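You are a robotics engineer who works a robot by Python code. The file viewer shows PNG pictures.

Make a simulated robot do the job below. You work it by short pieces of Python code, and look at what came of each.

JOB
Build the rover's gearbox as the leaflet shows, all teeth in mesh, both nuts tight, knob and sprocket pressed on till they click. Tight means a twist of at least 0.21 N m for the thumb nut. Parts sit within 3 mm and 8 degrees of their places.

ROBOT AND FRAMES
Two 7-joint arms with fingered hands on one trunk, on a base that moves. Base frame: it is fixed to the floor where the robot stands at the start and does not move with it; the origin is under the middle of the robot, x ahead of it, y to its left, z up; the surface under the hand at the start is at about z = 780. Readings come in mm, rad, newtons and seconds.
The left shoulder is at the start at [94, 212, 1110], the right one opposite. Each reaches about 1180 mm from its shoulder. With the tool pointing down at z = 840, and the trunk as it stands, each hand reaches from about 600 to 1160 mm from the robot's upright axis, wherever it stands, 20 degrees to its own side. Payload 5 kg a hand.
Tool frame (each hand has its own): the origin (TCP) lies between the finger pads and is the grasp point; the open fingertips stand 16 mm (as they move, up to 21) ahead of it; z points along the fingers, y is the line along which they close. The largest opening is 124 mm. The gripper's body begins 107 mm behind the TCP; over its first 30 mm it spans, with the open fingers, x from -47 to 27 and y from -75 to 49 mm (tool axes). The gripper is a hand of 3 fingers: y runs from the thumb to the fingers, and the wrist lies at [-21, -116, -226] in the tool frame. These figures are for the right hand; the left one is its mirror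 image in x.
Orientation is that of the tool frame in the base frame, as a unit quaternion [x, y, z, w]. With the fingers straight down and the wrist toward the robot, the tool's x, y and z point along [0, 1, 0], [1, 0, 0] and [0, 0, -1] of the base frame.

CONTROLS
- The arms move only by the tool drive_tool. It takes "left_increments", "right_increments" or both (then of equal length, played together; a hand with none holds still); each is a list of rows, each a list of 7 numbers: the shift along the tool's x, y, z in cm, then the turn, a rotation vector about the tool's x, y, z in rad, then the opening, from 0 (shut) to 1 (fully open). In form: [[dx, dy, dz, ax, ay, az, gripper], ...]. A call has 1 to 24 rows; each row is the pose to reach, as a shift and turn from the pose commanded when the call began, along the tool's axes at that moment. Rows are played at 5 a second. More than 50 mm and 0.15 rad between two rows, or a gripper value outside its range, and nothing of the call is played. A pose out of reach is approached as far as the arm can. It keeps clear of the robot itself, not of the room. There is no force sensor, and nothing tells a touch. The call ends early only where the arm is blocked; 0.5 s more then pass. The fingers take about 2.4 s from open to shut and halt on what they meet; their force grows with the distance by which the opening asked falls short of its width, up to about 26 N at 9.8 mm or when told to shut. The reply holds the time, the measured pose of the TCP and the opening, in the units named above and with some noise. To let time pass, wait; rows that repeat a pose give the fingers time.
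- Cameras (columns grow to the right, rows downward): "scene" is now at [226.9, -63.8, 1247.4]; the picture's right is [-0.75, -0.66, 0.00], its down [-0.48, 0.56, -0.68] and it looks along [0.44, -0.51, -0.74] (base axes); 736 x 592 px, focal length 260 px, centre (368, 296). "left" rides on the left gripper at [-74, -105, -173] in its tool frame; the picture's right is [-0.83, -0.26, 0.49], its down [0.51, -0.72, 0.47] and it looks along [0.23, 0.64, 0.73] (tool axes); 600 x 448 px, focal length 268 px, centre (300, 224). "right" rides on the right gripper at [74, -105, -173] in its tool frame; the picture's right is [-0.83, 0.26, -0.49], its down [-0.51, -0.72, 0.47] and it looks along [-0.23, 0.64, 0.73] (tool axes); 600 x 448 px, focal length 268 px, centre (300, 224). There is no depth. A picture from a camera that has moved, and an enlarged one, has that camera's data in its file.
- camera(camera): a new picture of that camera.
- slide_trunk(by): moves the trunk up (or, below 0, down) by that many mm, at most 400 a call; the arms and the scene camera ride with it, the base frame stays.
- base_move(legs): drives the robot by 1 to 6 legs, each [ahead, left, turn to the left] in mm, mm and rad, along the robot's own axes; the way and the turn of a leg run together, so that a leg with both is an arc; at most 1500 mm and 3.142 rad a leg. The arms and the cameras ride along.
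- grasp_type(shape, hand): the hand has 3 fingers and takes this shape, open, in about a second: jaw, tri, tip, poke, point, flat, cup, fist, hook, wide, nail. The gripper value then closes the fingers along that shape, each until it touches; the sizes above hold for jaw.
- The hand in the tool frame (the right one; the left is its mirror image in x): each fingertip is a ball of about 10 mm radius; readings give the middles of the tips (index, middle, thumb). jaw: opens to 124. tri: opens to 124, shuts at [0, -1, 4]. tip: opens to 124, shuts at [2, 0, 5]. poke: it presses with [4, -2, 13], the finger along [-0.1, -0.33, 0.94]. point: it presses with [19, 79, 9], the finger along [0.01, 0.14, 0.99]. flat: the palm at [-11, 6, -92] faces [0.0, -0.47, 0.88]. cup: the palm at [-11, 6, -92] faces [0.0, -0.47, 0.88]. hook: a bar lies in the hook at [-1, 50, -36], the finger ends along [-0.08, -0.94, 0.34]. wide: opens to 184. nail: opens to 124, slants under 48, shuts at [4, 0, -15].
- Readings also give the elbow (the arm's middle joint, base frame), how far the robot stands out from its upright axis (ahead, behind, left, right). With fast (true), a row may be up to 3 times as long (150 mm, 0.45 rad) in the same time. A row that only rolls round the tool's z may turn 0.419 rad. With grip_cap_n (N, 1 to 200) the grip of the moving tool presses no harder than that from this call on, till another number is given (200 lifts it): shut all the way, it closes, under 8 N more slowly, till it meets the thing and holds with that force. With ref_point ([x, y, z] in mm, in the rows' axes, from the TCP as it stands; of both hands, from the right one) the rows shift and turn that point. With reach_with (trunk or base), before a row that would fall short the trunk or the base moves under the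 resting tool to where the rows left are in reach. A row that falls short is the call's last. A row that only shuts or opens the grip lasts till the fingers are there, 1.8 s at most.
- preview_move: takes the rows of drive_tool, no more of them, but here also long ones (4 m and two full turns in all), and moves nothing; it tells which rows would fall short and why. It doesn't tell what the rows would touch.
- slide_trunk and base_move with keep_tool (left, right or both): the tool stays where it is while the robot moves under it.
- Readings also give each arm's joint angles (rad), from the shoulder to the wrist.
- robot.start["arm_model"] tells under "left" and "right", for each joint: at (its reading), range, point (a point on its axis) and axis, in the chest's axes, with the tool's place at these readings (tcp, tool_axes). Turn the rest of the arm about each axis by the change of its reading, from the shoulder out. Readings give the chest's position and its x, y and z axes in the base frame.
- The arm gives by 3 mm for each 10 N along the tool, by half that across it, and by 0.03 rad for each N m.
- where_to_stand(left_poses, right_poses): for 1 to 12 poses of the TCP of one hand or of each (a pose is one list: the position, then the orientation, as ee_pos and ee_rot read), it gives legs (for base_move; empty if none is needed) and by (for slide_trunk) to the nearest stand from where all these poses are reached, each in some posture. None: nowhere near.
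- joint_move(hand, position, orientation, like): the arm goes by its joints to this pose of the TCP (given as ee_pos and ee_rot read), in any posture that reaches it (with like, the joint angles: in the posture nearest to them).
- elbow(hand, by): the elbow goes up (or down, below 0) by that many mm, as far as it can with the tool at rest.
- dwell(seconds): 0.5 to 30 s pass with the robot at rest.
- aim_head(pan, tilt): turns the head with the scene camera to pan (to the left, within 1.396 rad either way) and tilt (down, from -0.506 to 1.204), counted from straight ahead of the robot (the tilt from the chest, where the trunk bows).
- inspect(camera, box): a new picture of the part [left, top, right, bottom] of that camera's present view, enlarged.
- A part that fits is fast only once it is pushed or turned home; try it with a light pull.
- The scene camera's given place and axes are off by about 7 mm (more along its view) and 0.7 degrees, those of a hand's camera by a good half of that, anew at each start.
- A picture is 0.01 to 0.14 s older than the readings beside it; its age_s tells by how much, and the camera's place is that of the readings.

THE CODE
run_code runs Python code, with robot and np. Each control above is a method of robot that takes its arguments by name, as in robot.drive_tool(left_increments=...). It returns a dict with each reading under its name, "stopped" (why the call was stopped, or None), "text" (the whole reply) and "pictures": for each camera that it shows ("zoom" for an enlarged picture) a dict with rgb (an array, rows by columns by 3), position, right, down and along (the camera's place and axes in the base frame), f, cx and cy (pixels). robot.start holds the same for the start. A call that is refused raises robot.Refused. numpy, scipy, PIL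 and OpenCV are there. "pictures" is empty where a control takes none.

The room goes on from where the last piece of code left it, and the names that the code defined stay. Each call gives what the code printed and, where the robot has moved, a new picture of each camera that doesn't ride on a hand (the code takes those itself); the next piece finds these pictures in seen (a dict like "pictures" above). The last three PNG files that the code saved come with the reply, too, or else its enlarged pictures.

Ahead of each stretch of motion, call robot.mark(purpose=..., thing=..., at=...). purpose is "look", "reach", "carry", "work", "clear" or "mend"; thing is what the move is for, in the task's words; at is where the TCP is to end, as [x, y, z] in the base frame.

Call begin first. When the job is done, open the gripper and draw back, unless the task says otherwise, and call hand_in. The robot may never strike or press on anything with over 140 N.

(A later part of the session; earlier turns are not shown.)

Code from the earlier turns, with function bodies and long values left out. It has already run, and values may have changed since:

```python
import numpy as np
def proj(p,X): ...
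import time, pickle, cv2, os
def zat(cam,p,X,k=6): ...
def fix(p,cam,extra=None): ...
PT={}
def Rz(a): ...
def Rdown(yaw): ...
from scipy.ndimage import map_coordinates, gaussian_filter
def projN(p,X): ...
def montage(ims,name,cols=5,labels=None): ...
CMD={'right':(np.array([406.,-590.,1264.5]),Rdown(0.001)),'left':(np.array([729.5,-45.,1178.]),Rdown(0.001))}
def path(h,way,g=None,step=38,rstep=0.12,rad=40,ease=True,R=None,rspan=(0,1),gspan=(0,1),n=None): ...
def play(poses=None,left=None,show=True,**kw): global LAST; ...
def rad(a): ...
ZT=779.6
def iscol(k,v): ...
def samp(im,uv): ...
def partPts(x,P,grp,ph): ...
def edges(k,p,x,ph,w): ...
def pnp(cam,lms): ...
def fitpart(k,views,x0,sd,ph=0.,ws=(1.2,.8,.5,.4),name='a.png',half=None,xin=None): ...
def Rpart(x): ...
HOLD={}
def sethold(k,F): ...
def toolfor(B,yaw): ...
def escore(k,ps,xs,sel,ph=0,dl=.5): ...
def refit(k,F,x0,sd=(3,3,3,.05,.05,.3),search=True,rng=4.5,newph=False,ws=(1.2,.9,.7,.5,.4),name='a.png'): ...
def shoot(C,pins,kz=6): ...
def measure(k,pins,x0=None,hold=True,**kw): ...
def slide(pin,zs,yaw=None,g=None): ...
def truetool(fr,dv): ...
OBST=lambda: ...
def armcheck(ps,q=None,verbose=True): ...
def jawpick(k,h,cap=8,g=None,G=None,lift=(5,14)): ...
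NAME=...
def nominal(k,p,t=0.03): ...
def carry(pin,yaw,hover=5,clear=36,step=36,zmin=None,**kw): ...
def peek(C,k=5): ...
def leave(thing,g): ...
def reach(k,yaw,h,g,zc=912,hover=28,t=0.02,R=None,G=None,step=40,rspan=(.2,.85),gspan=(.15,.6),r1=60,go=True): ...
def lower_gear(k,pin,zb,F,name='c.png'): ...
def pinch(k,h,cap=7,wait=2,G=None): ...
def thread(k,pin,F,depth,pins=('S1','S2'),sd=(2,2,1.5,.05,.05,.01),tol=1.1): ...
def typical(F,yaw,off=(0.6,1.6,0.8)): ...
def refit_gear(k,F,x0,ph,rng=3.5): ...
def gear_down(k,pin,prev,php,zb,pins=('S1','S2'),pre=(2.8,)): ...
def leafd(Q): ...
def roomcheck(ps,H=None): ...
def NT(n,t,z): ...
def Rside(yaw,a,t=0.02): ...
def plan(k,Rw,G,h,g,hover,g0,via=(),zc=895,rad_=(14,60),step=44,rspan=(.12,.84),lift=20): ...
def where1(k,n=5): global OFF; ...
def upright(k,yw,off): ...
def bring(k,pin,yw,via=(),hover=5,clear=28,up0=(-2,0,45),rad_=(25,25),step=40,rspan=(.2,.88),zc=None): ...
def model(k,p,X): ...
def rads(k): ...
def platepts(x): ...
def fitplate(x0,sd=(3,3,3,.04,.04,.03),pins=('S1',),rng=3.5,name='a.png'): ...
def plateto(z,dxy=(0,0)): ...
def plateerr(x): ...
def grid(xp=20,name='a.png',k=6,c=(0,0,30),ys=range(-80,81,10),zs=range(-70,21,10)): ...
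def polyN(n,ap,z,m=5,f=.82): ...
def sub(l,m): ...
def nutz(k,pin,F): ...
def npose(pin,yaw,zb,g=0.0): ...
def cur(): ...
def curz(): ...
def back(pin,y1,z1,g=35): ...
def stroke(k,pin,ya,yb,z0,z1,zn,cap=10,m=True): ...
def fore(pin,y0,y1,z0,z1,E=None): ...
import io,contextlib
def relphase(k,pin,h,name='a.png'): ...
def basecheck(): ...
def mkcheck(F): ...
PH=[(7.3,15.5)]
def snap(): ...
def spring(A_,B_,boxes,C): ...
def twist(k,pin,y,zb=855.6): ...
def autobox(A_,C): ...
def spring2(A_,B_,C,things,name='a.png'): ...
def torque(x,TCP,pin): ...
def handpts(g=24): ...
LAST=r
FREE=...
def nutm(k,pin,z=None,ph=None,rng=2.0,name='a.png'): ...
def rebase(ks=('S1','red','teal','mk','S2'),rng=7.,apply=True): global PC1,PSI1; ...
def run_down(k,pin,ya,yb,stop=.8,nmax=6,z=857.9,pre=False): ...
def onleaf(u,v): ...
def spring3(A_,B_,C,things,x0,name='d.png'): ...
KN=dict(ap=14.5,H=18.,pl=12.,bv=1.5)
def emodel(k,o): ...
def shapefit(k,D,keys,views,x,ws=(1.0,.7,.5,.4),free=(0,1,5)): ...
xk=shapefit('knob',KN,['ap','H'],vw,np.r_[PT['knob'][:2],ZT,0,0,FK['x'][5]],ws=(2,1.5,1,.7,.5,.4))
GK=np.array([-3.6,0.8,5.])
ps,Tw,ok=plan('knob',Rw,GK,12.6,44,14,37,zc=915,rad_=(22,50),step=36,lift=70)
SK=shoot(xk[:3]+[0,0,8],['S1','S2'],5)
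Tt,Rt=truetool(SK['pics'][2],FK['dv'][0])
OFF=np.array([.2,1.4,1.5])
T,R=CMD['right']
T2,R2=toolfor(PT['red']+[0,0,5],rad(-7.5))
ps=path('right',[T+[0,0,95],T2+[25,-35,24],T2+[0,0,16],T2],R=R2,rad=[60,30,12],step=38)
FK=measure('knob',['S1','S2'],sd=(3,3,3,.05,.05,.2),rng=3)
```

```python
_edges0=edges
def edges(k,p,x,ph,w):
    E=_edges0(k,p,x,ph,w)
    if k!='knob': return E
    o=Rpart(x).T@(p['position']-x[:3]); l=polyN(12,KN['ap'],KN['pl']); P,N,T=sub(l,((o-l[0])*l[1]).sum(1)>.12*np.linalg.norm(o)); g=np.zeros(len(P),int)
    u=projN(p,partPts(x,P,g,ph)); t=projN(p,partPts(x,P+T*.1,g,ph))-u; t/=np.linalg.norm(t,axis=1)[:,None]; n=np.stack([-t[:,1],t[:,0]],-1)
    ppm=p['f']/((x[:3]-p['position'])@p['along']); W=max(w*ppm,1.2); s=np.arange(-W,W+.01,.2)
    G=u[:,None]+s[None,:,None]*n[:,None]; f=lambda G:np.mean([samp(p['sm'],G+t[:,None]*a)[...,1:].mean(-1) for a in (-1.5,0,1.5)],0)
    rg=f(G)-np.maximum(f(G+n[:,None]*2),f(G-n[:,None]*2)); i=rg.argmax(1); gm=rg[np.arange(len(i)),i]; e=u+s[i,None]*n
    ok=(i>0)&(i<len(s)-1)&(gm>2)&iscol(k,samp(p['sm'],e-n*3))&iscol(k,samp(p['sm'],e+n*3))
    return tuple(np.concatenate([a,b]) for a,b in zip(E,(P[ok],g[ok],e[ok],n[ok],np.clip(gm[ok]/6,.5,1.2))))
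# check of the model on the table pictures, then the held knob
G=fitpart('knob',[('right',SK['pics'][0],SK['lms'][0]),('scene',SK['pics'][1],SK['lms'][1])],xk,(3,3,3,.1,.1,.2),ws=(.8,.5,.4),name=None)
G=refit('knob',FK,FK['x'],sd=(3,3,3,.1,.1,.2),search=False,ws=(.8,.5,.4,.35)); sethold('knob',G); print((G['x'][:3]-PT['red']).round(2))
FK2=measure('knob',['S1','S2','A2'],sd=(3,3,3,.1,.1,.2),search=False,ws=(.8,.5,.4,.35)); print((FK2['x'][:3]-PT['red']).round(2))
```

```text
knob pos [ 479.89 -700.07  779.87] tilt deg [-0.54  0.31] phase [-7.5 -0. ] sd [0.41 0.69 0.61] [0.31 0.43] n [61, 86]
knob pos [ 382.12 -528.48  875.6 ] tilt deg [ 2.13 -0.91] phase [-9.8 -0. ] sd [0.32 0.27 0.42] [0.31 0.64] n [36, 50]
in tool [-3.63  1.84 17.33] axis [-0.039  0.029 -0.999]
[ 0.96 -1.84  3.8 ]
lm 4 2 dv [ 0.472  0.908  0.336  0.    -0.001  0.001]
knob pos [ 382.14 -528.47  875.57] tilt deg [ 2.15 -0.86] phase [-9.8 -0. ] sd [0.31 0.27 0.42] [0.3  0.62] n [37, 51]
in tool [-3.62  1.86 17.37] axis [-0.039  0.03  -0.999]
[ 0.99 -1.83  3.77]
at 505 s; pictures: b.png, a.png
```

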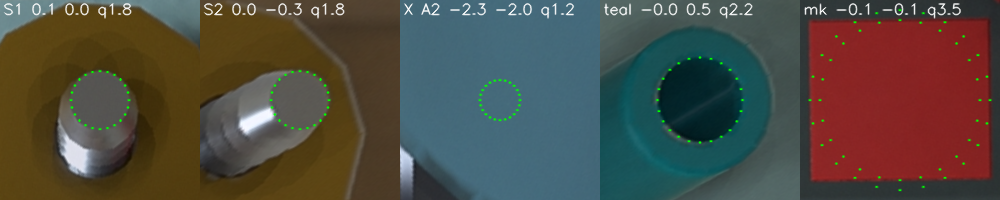

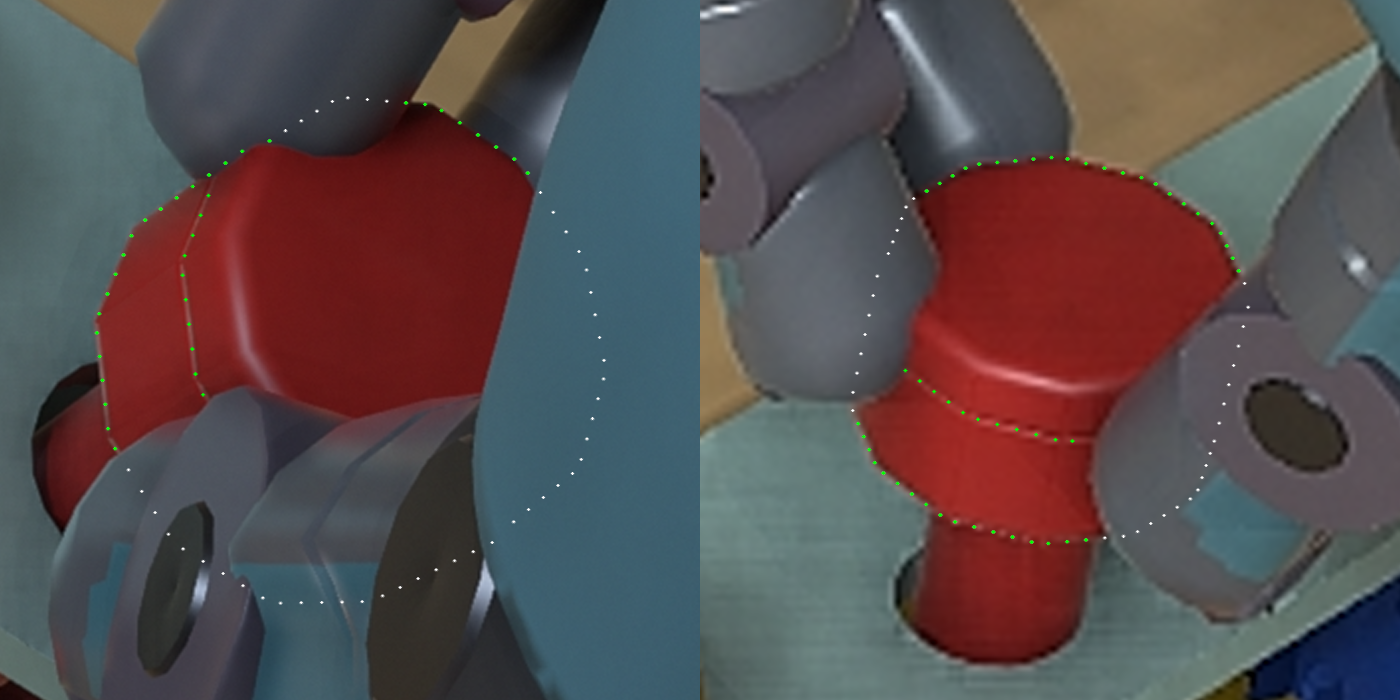

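```python
G=dict(FK2); G['x']=FK2['x']+np.r_[0,0,0,rad(.3),rad(-.15),0]; sethold('knob',G)
robot.mark(purpose='carry',thing=NAME['knob'],at=toolfor(PT['red']+[0,0,-12],rad(-7.5))[0].tolist())
play(slide('red',[874.6,873.2],rad(-7.5)))
FK2=measure('knob',['S1','S2'],sd=(3,3,3,.1,.1,.2),search=False,ws=(1.2,.8,.5,.4,.35)); print((FK2['x'][:3]-PT['red']).round(2))
```

```text
in tool [-3.62  1.86 17.37] axis [-0.045  0.028 -0.999]
t 505.5 cmd [ 379.4 -522.   890.3] err [1.2 2.3 1. ] [-0.003 -0.001  0.005] open 19.6 tips [[8.7, 14.9, 4.0], [-15.8, 20.7, 4.9], [0.1, -21.6, 2.9]] q [-0.271, 0.82, 0.789, 2.19, 0.929, -1.168, 0.155] elbow [-175.5, -500.4, 1017.4] chest [-16.4, 81.2, 1276.0]
lm 4 2 dv [ 0.526 -0.262  0.014  0.002 -0.001 -0.   ]
knob pos [ 380.25 -526.11  873.38] tilt deg [-0.61  0.15] phase [-10.3   0. ] sd [0.32 0.29 0.44] [0.29 0.61] n [37, 51]
in tool [-3.22  0.91 17.15] axis [-0.034  0.029 -0.999]
[-0.9   0.53  1.58]
at 506 s; pictures: scene, b.png, a.png
```

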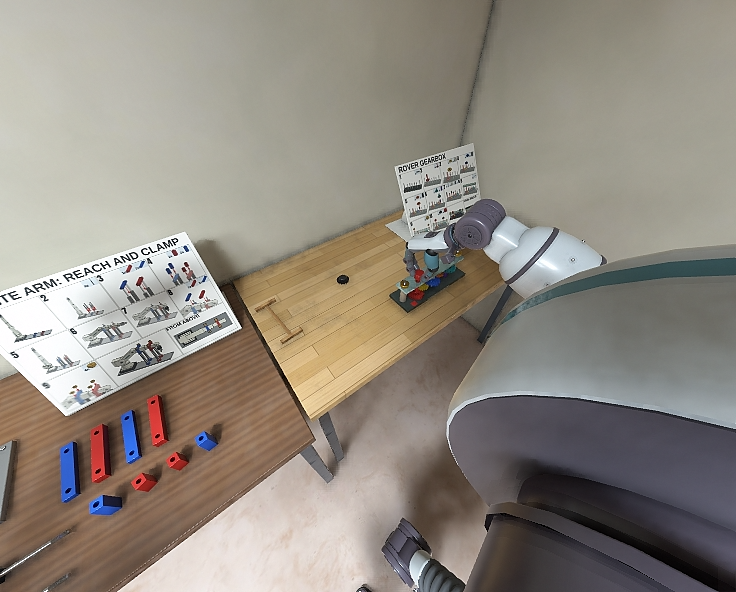

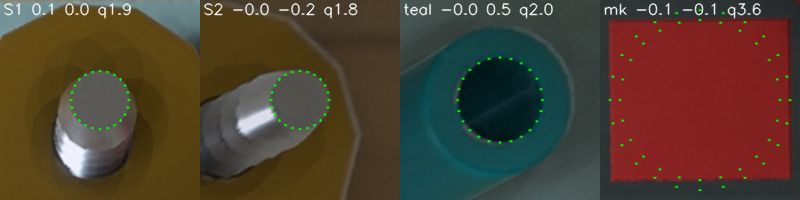

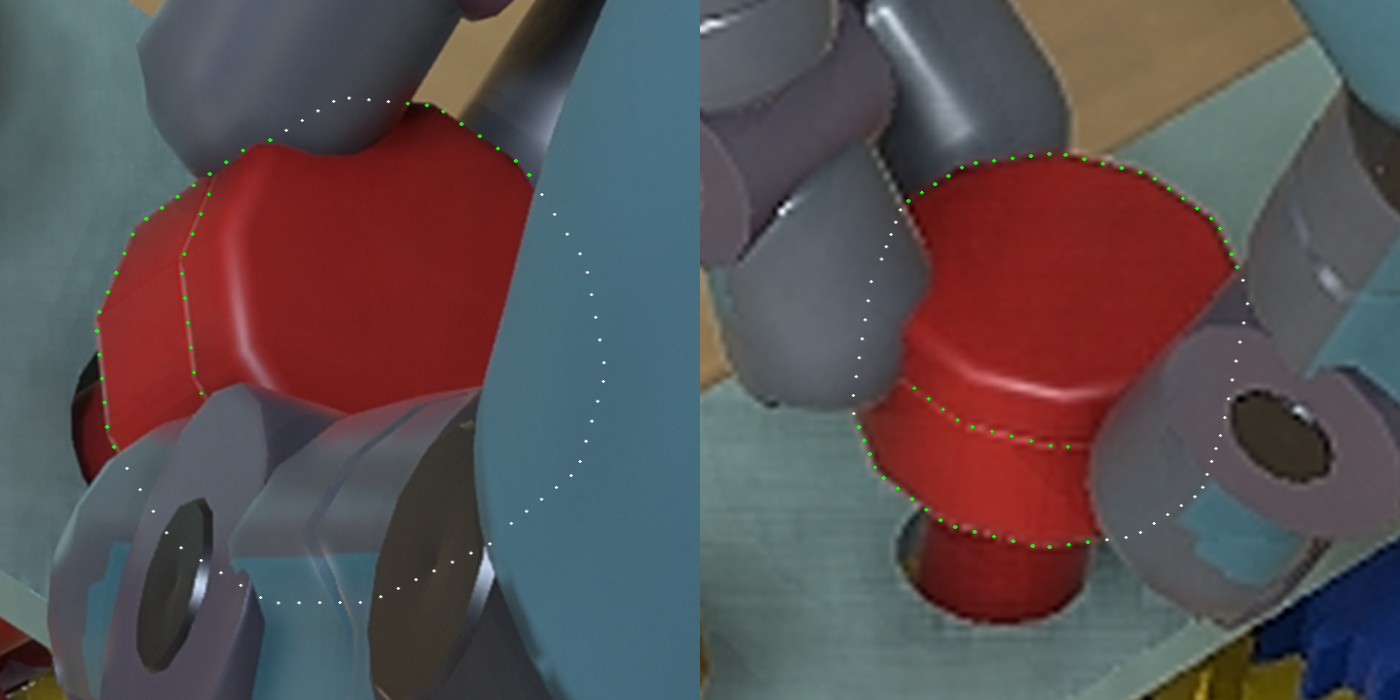

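```python
G=dict(FK2); G['x']=FK2['x']+np.r_[.15,-.1,0,rad(.4),rad(-.15),0]; sethold('knob',G)
play(slide('red',[872.6,871.2,869.6,868],rad(-7.5)))
FK2=measure('knob',['S1','S2'],sd=(3,3,3,.1,.1,.2),rng=2,hold=False); print((FK2['x'][:3]-PT['red']).round(2)); Tt,Rt=truetool(FK2['pics'][2],FK2['dv'][0]); print('true-cmd',(Tt-CMD['right'][0]).round(2),'in tool',((FK2['x'][:3]-Tt)@Rt).round(2))
```

```text
in tool [-3.3   1.07 17.16] axis [-0.041  0.028 -0.999]
t 506.7 cmd [ 380.1 -522.5  885. ] err [3.2 2.  0. ] [-0.007 -0.002  0.005] open 21.0 tips [[9.2, 13.6, 4.5], [-15.7, 21.3, 5.0], [0.4, -21.0, 3.3]] q [-0.269, 0.819, 0.777, 2.182, 0.922, -1.157, 0.154] elbow [-174.7, -499.5, 1016.3] chest [-16.2, 80.7, 1276.0]
lm 4 2 dv [ 0.171  0.713  0.59   0.001 -0.001 -0.   ]
knob pos [ 381.35 -527.46  867.54] tilt deg [-1.82  0.7 ] phase [-9.9  0. ] sd [0.33 0.3  0.46] [0.31 0.62] n [34, 52]
[ 0.2  -0.82 -4.26]
true-cmd [-0.09  1.14  0.6 ] in tool [-5.07  1.49 18.35]
at 507 s; pictures: scene, b.png, a.png
```

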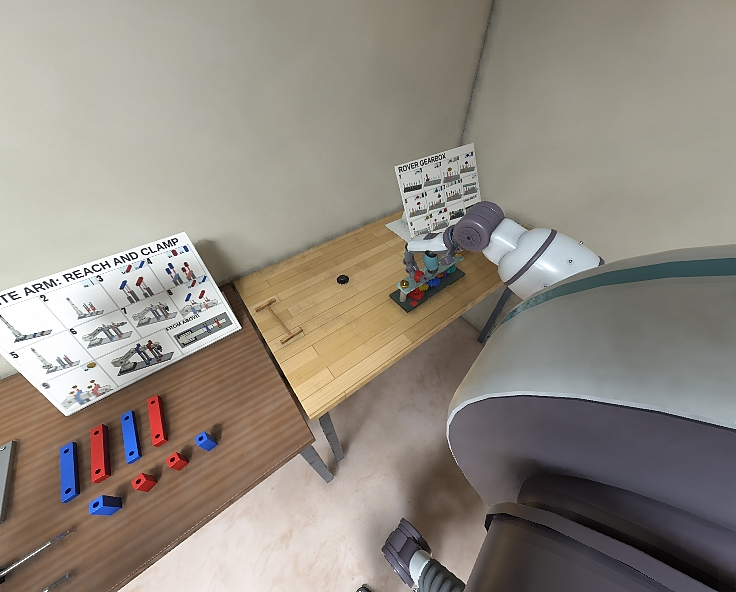

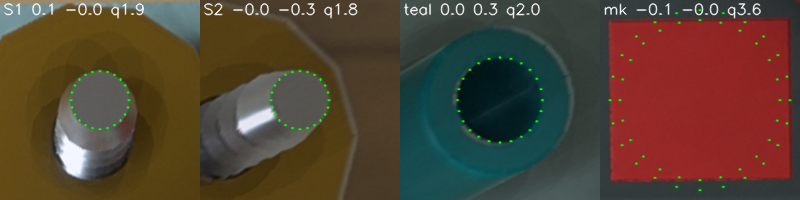

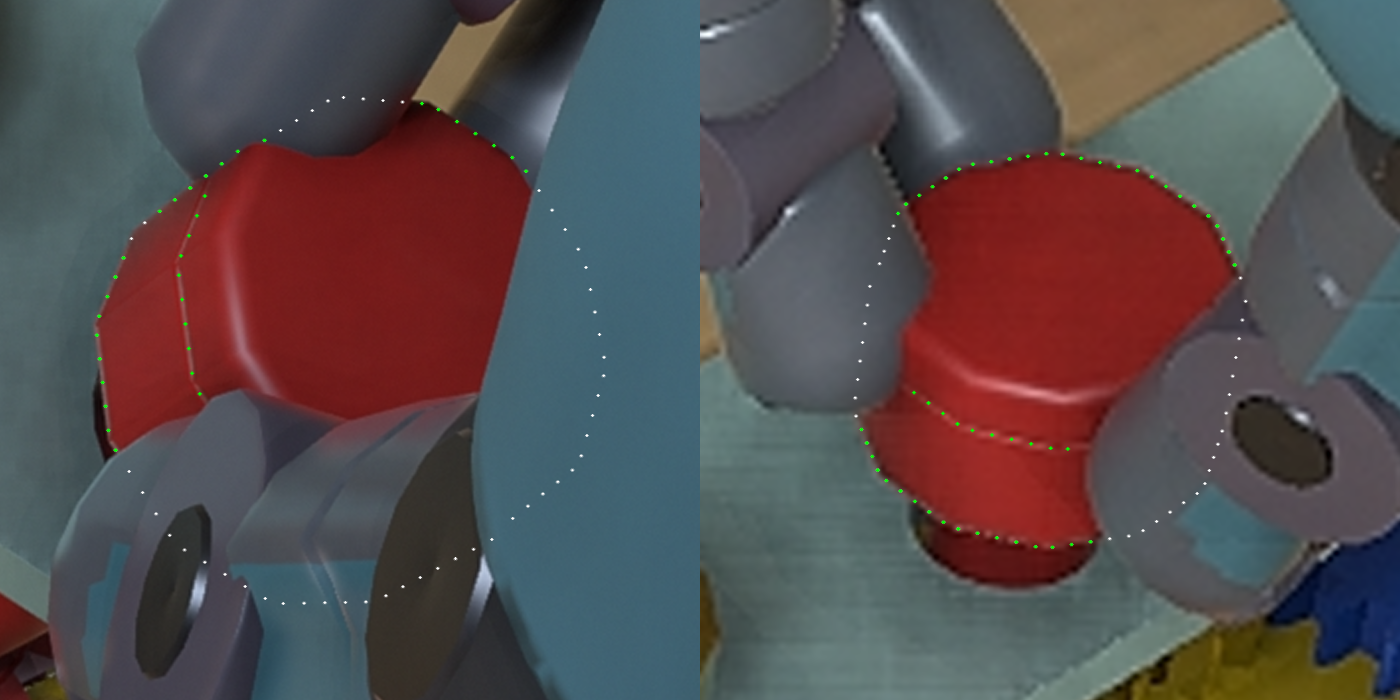

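```python
def knm(k='knob',pin='red',z=None,rng=2.5,pins=['S1','S2']):
    x0=np.r_[PT[pin][:2],z,0,0,PH[0]]
    with contextlib.redirect_stdout(io.StringIO()) as f:
        S=shoot(x0[:3]+[0,0,8],pins,6); HOLD['ph']=0.
        zr,zs=S['pics'][:2]; lr,ls=S['lms']; pr,pc=fix(zr,'right',pnp('right',lr)[0]),fix(zs,'scene',pnp('scene',ls)[0])
        for p in (pr,pc): p['sm']=gaussian_filter(p['rgb'].astype(np.float32),(1.0,1.0,0))
        g=np.stack(np.meshgrid([-1,-.5,0,.5,1],[-1,-.5,0,.5,1],np.arange(-rng,rng+.1,.4),np.radians([-6,-3,0,3,6] if k=='knob' else np.arange(-8,9,2))),-1).reshape(-1,4)
        xs=x0+np.c_[g[:,:3],np.zeros((len(g),2)),g[:,3]]; xi=xs[escore(k,(pr,pc),xs,lambda P:P[:,2]>-1,dl=.4).argmax()]
        F=fitpart(k,[('right',zr,lr),('scene',zs,ls)],x0,(1,1,5,.05,.05,.3),ws=(1.,.8,.5,.4,.35),xin=xi); F['pics']=S['pics']; F['lms']=S['lms']
    x=F['x']; Tt,Rt=truetool(F['pics'][2],F['dv'][0]); PH[0]=x[5]
    print('t',LAST['time_s'],'off',(x[:3]-PT[pin]).round(2),'tilt',np.degrees(x[3:5]).round(1),'ph',np.degrees(x[5]).round(1),'true-cmd',(Tt-CMD['right'][0]).round(2),'in tool',((x[:3]-Tt)@Rt).round(2),[[o[0] for o in l] for l in F['lms']],f.getvalue().strip().split('\n')[-1][-60:])
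    return F
PH=[FK2['x'][5]]
G=dict(FK2); G['x']=FK2['x']+np.r_[0,.2,0,rad(.9),rad(-.4),0]; sethold('knob',G)
robot.mark(purpose='work',thing=NAME['knob'],at=toolfor(PT['red']+[0,0,-12],rad(-7.5))[0].tolist())
play(slide('red',[866,863.5,861,859.3],rad(-7.5)))
FK2=knm(z=861)
```

```text
in tool [-3.87  1.33 17.65] axis [-0.025  0.031 -0.999]
t 507.8 cmd [ 379.9 -522.1  876.8] err [1.1 1.3 0.6] [-0.004 -0.006  0.005] open 20.7 tips [[9.2, 13.6, 4.5], [-16.1, 20.9, 4.0], [0.4, -21.0, 3.3]] q [-0.265, 0.806, 0.77, 2.169, 0.934, -1.138, 0.141] elbow [-177.8, -495.3, 1012.9] chest [-16.5, 81.1, 1276.1]
t 507.8 off [  0.64  -0.51 -11.26] tilt [-1.8 -0.1] ph -9.5 true-cmd [0.14 1.29 2.02] in tool [-5.51  1.9  18.52] [['S1', 'teal', 'mk'], ['S1', 'mk']] phase [-9.5  0. ] sd [0.31 0.26 0.43] [0.36 0.65] n [32, 52]
at 508 s; pictures: scene, b.png, a.png
```

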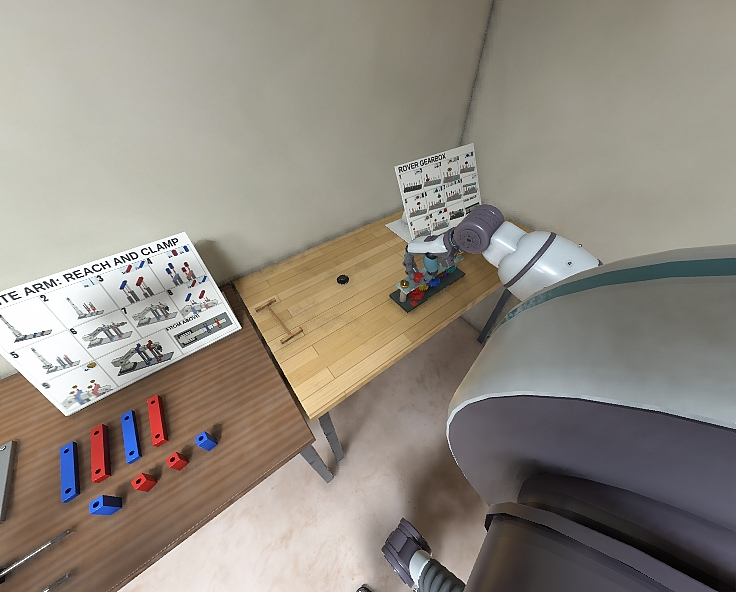

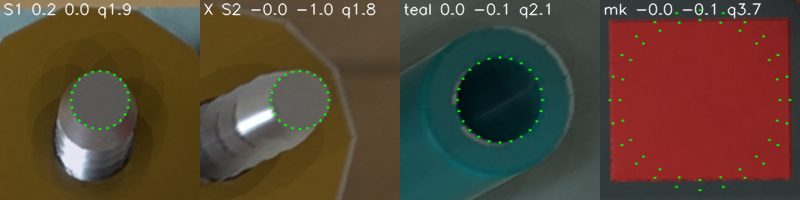

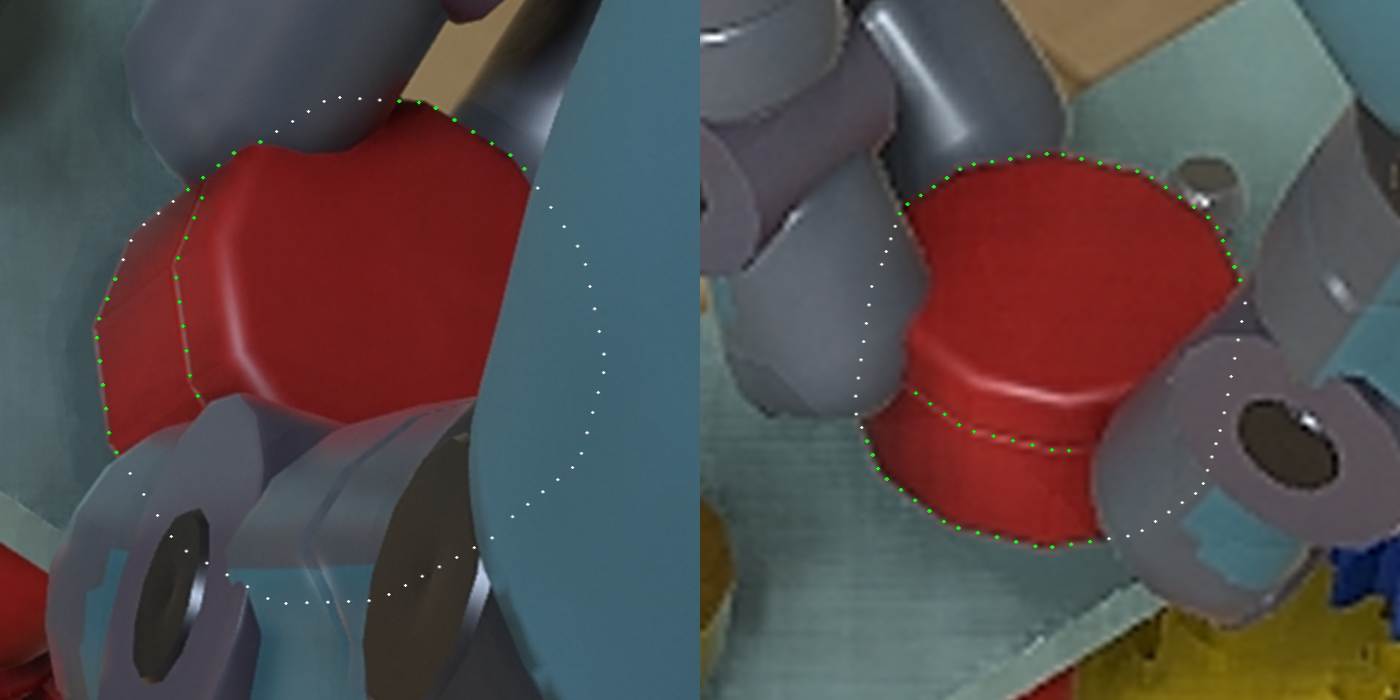

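```python
G=dict(FK2); G['x']=FK2['x']+np.r_[-.2,0.1,-1.2,rad(.7),rad(0),0]; sethold('knob',G)
play(slide('red',[858,855.5,853.5],rad(-7.5)))
FK2=knm(z=860.2)
```

```text
in tool [-4.22  1.82 17.63] axis [-0.006  0.027 -1.   ]
t 508.6 cmd [ 379.4 -522.   871.1] err [2.2 2.6 4.7] [-0.008 -0.006  0.002] open 22.4 tips [[9.2, 13.6, 4.5], [-16.1, 20.9, 4.0], [-0.5, -20.7, 2.6]] q [-0.265, 0.806, 0.77, 2.159, 0.951, -1.134, 0.136] elbow [-176.4, -494.7, 1012.0] chest [-17.4, 80.5, 1275.5]
t 508.6 off [  0.41  -0.16 -12.37] tilt [-1.  -0.3] ph -9.7 true-cmd [0.2  1.62 5.66] in tool [-5.89  2.12 17.42] [['S1', 'S2', 'teal', 'mk'], ['S1', 'mk']] phase [-9.7  0. ] sd [0.31 0.25 0.41] [0.36 0.68] n [27, 52]
at 509 s; pictures: scene, b.png, a.png
```

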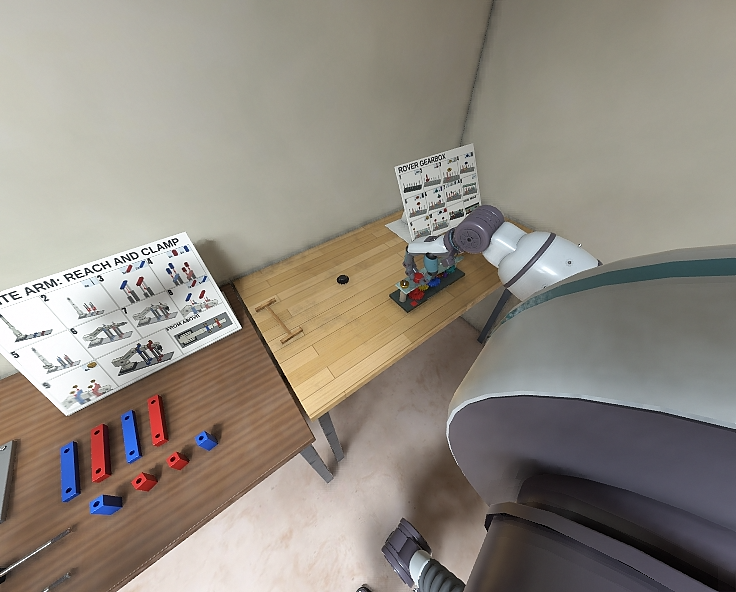

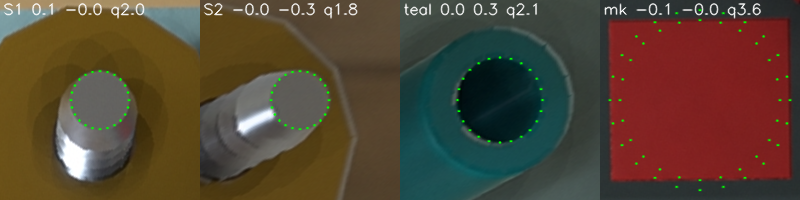

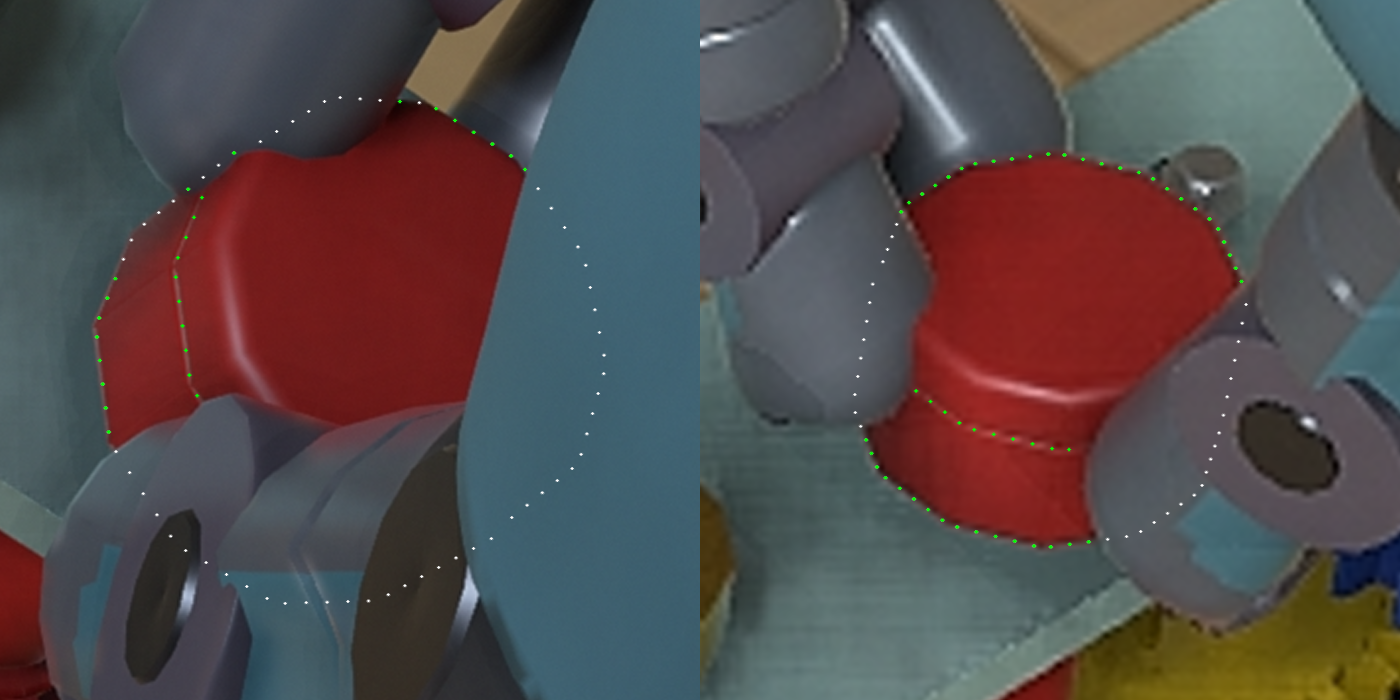

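```python
play(slide('red',[851.5,849.5,848.5],rad(-7.5)))
FK2=knm(z=859)
```

```text
t 509.5 cmd [ 379.4 -522.   866.1] err [1.5 2.3 8.8] [-0.01  -0.01   0.005] open 23.0 tips [[8.9, 14.2, 3.2], [-16.1, 20.9, 4.0], [-0.3, -20.7, 1.9]] q [-0.264, 0.803, 0.766, 2.157, 0.948, -1.129, 0.134] elbow [-179.2, -497.1, 1010.1] chest [-16.3, 83.0, 1277.5]
t 509.5 off [  0.6   -0.21 -12.39] tilt [-0.9 -0.6] ph -9.2 true-cmd [0.14 1.76 9.94] in tool [-6.02  2.33 16.76] [['S1', 'teal', 'mk'], ['S1', 'mk']] phase [-9.2 -0. ] sd [0.32 0.26 0.42] [0.38 0.69] n [27, 49]
at 510 s; pictures: scene, b.png, a.png
```

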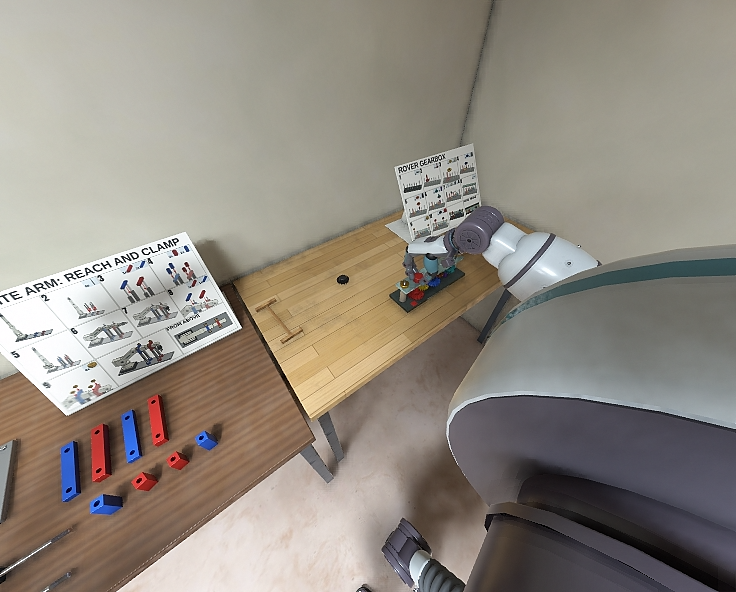

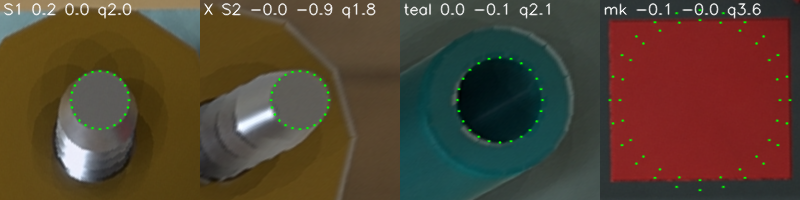

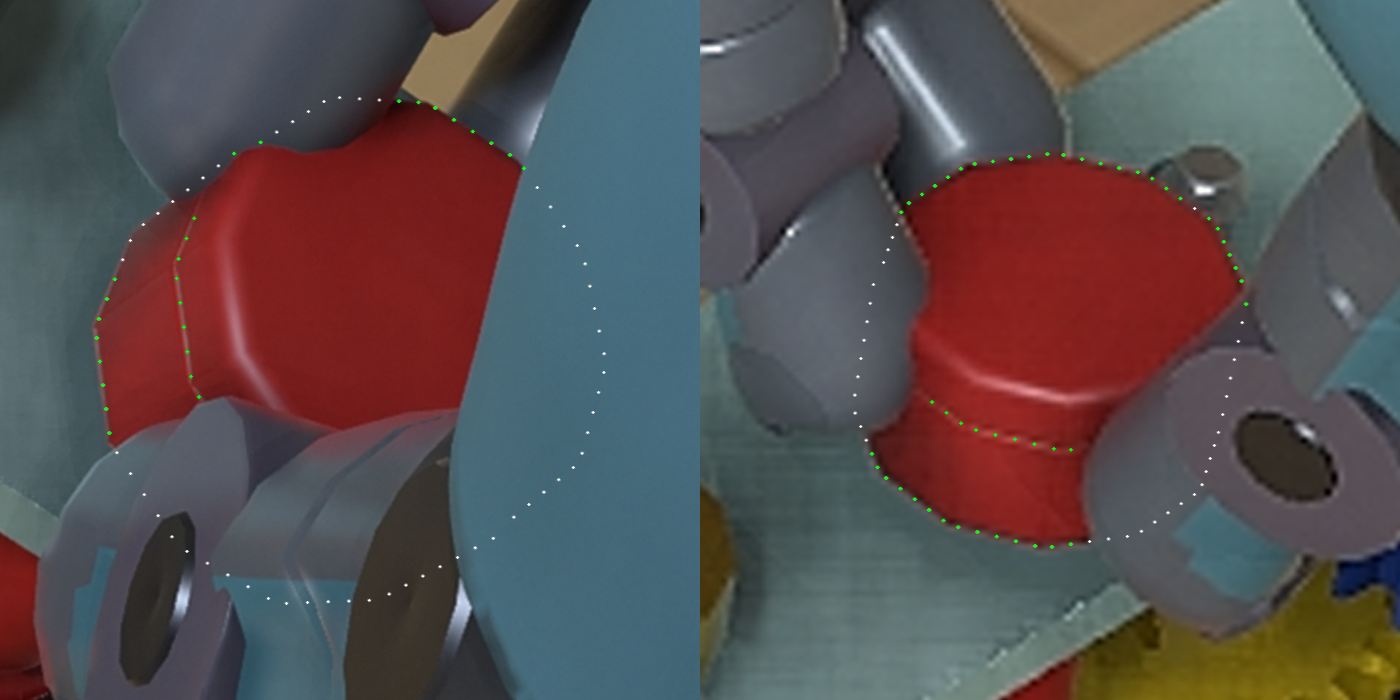

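```python
fs=fix(robot.camera(camera='scene')['pictures']['scene'],'scene'); CG=np.r_[PT['A1'][:2],825]; Za=zat('scene',fs,CG,6)
play(slide('red',[853,858,860.5,862],rad(-7.5)))
FK2=knm(z=861.5,rng=3)
Zb=zat('scene',fs,CG,6)
def crop(z,X,h=110,s=3):
    u=proj(fix(z,'scene'),X).astype(int); return cv2.resize(z['rgb'][max(u[1]-h,0):u[1]+h,max(u[0]-h,0):u[0]+h],None,fx=s,fy=s,interpolation=cv2.INTER_CUBIC)
montage([crop(Za,CG),crop(Zb,CG)],'c.png',2)
def flow(Za,Zb,X,r=14):
    p=fix(Za,'scene'); a=cv2.cvtColor(Za['rgb'],cv2.COLOR_RGB2GRAY); b=cv2.cvtColor(Zb['rgb'],cv2.COLOR_RGB2GRAY); u=proj(p,X); up_=proj(p,X+[0,0,1])-u
    m=np.zeros_like(a); cv2.circle(m,tuple(u.astype(int).tolist()),r,255,-1); P=cv2.goodFeaturesToTrack(a,12,.1,3,mask=m)
    if P is None: return None
    Q,st,er=cv2.calcOpticalFlowPyrLK(a,b,P,None,winSize=(11,11),maxLevel=1); d=np.median((Q-P)[st[:,0]==1,0],0); return round(float(d@up_/(up_@up_)),2)
print('rise: mark',flow(Za,Zb,PT['mk'],22),'red wheel',flow(Za,Zb,np.r_[PT['A1'][:2]+[-18,16],799]),'yellow wheel',flow(Za,Zb,np.r_[PT['A2'][:2]+[-22,4],808]))
```

```text
t 510.7 cmd [ 379.4 -522.   879.6] err [ 1.  -0.1  1.8] [-0.004 -0.004  0.004] open 20.3 tips [[7.3, 15.0, 4.6], [-17.0, 22.0, 5.2], [0.5, -21.0, 2.8]] q [-0.265, 0.81, 0.78, 2.164, 0.96, -1.145, 0.138] elbow [-180.0, -493.7, 1013.2] chest [-15.7, 80.7, 1275.7]
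t 510.7 off [ 0.4  -0.92 -9.36] tilt [ 0.4 -1.3] ph -9.7 true-cmd [0.08 0.67 1.45] in tool [-5.68  2.23 18.7 ] [['S1', 'S2', 'teal', 'mk'], ['S1', 'mk']] phase [-9.7 -0. ] sd [0.32 0.27 0.42] [0.36 0.78] n [31, 50]
rise: mark 0.19 red wheel 2.86 yellow wheel 0.9
at 511 s; pictures: scene, b.png, a.png, c.png
```

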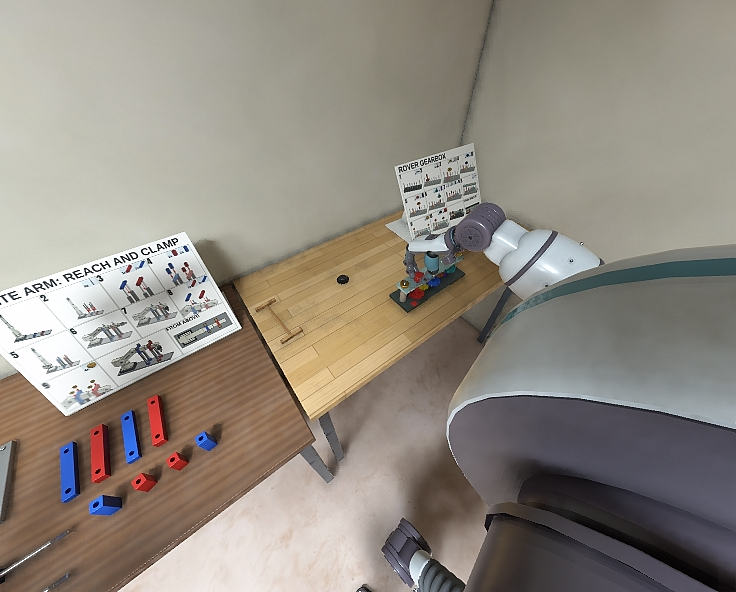

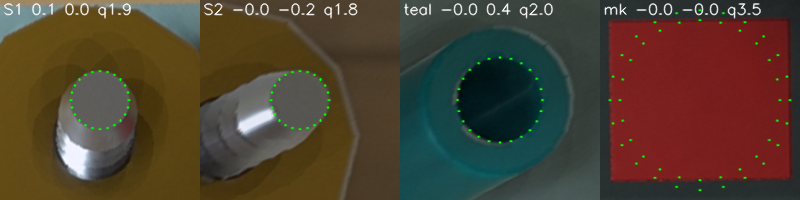

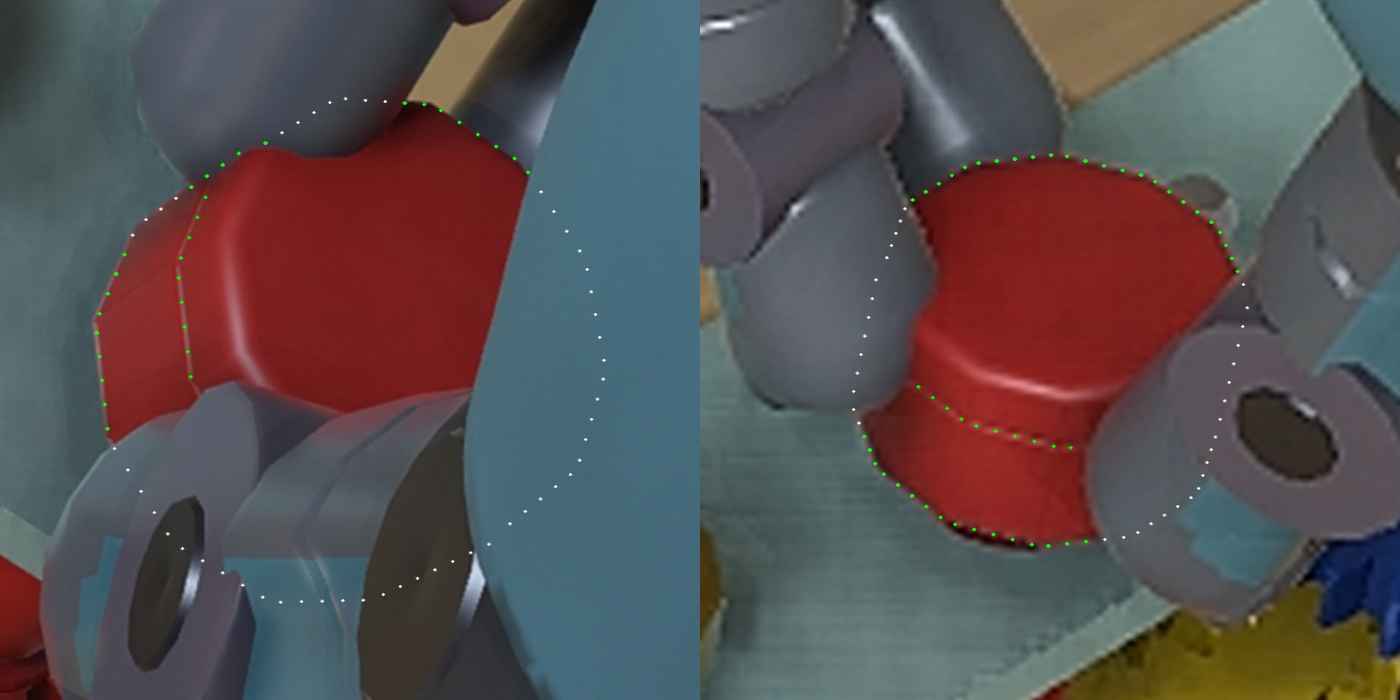

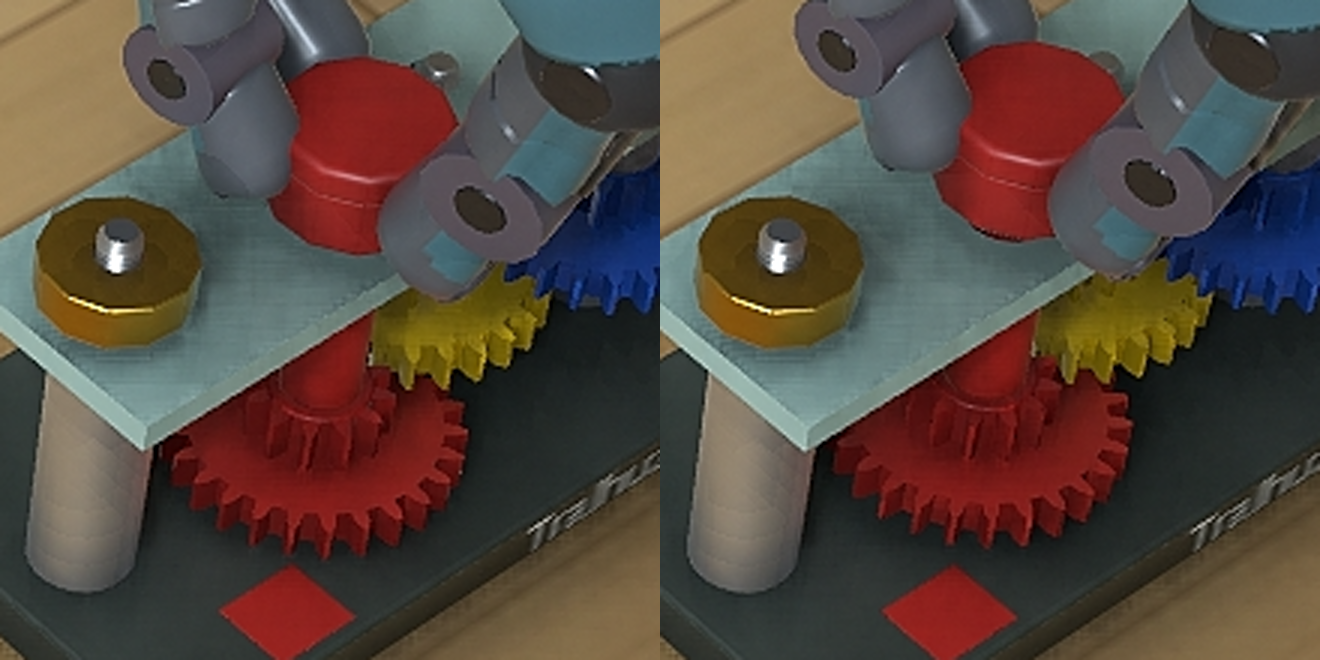

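```python
play(slide('red',[863.5,864.6],rad(-7.5)))
FK2=knm(z=863,rng=3)
Zc=zat('scene',fs,CG,6); montage([crop(Zb,CG),crop(Zc,CG)],'c.png',2)
print('rise: mark',flow(Zb,Zc,PT['mk'],22),'red wheel',flow(Zb,Zc,np.r_[PT['A1'][:2]+[-18,16],802]),'yellow wheel',flow(Zb,Zc,np.r_[PT['A2'][:2]+[-22,4],809]))
```

```text
t 511.5 cmd [ 379.4 -522.   882.2] err [ 0.3  0.3 -0.6] [-0.004 -0.004  0.005] open 21.0 tips [[8.7, 13.5, 3.7], [-17.0, 22.0, 5.2], [1.0, -20.9, 3.0]] q [-0.267, 0.81, 0.784, 2.164, 0.963, -1.147, 0.136] elbow [-180.0, -493.7, 1013.2] chest [-15.6, 80.9, 1275.7]
t 511.5 off [ 0.19 -1.13 -7.86] tilt [ 0.4 -0.3] ph -11.1 true-cmd [-0.39  0.31  0.53] in tool [-5.54  2.46 18.87] [['S1', 'S2', 'teal', 'mk'], ['S1', 'mk']] ase [-11.1   0. ] sd [0.31 0.27 0.42] [0.33 0.64] n [28, 51]
rise: mark -0.14 red wheel 1.31 yellow wheel 1.33
at 512 s; pictures: scene, b.png, a.png, c.png
```

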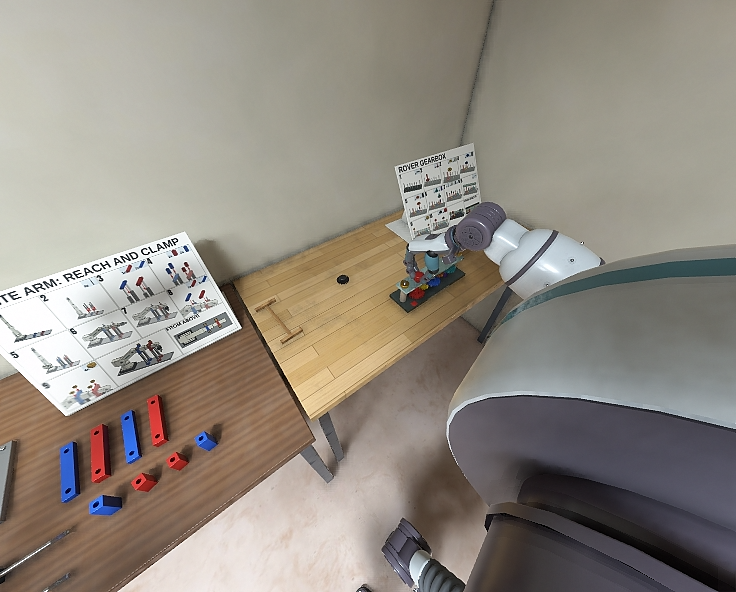

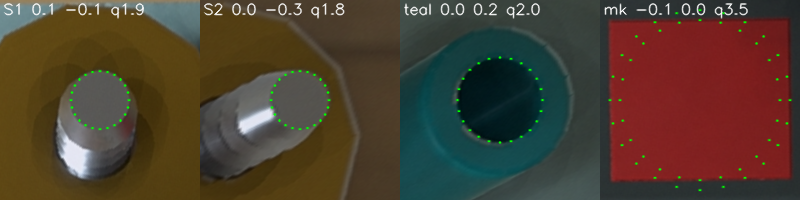

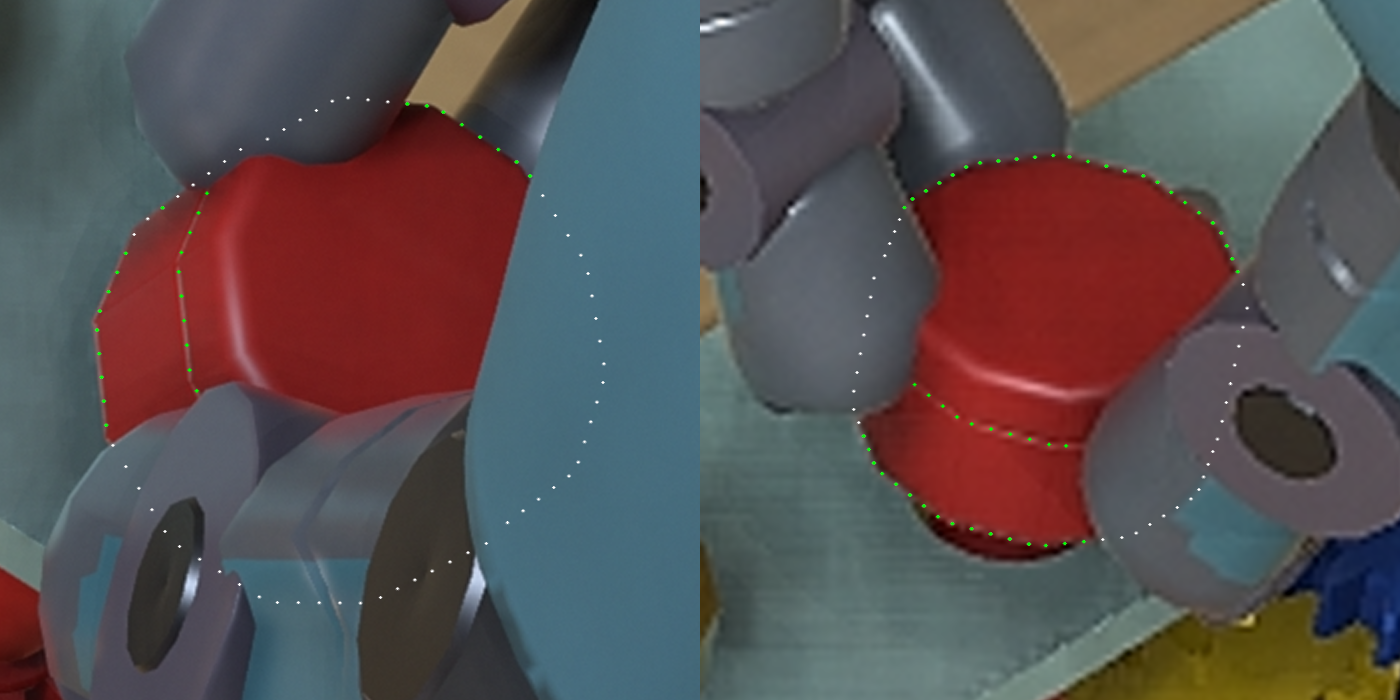

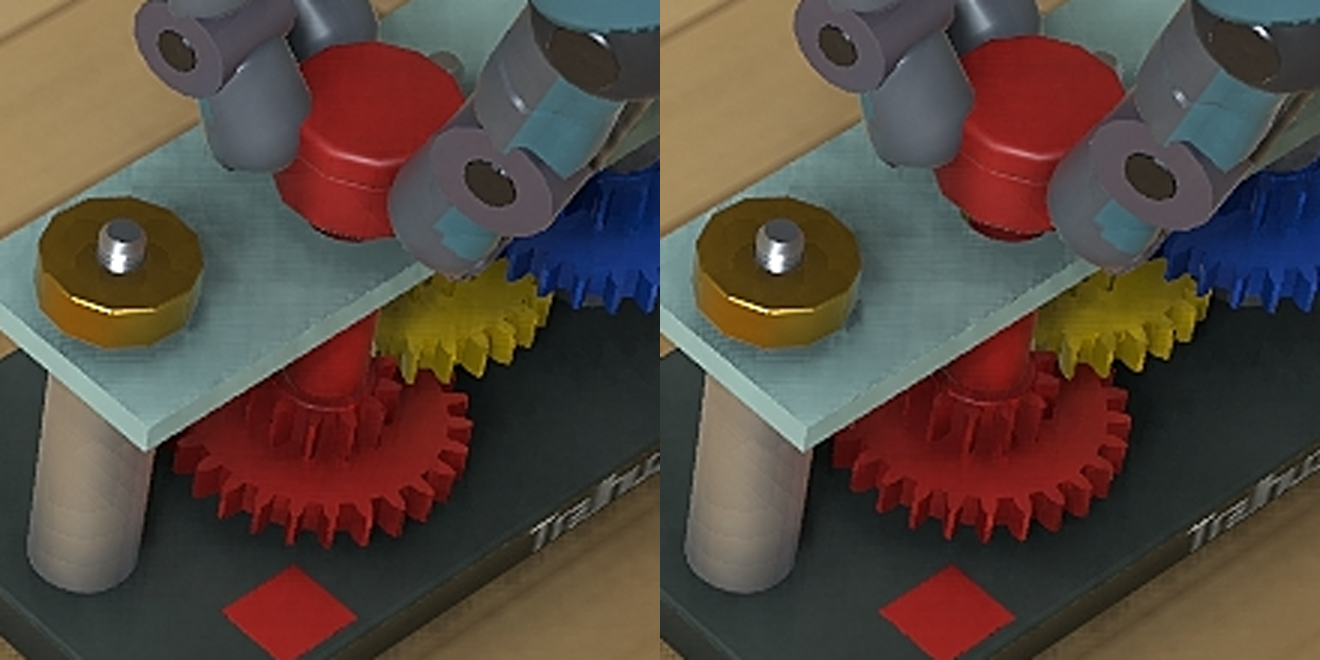

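```python
HOLD['p']=HOLD['p']-np.array([0,.5,0])@CMD['right'][1]
play(slide('red',[862.5,860,858.3],rad(-7.5)),show=False)
leave(NAME['knob'],43)
FK2=knm(z=859.6,rng=2)
Zd=zat('scene',fs,CG,6); montage([crop(Za,CG),crop(Zd,CG)],'c.png',2)
print('against the pressed state: mark',flow(Za,Zd,PT['mk'],22),'red wheel',flow(Za,Zd,np.r_[PT['A1'][:2]+[-18,16],799]),'yellow wheel',flow(Za,Zd,np.r_[PT['A2'][:2]+[-22,4],808]),'blue',flow(Za,Zd,np.r_[PT['A3'][:2]+[-24,4],817]))
```

```text
t 513.7 off [  0.49  -0.09 -12.17] tilt [-0.4 -0.9] ph -8.2 true-cmd [-0.18  0.29  1.57] in tool [-4.94  2.55 17.93] [['S1', 'teal', 'mk'], ['S1', 'mk']] phase [-8.2  0. ] sd [0.22 0.22 0.36] [0.29 0.3 ] n [58, 86]
against the pressed state: mark -0.07 red wheel -0.15 yellow wheel -0.03 blue 0.42
at 514 s; pictures: scene, b.png, a.png, c.png
```

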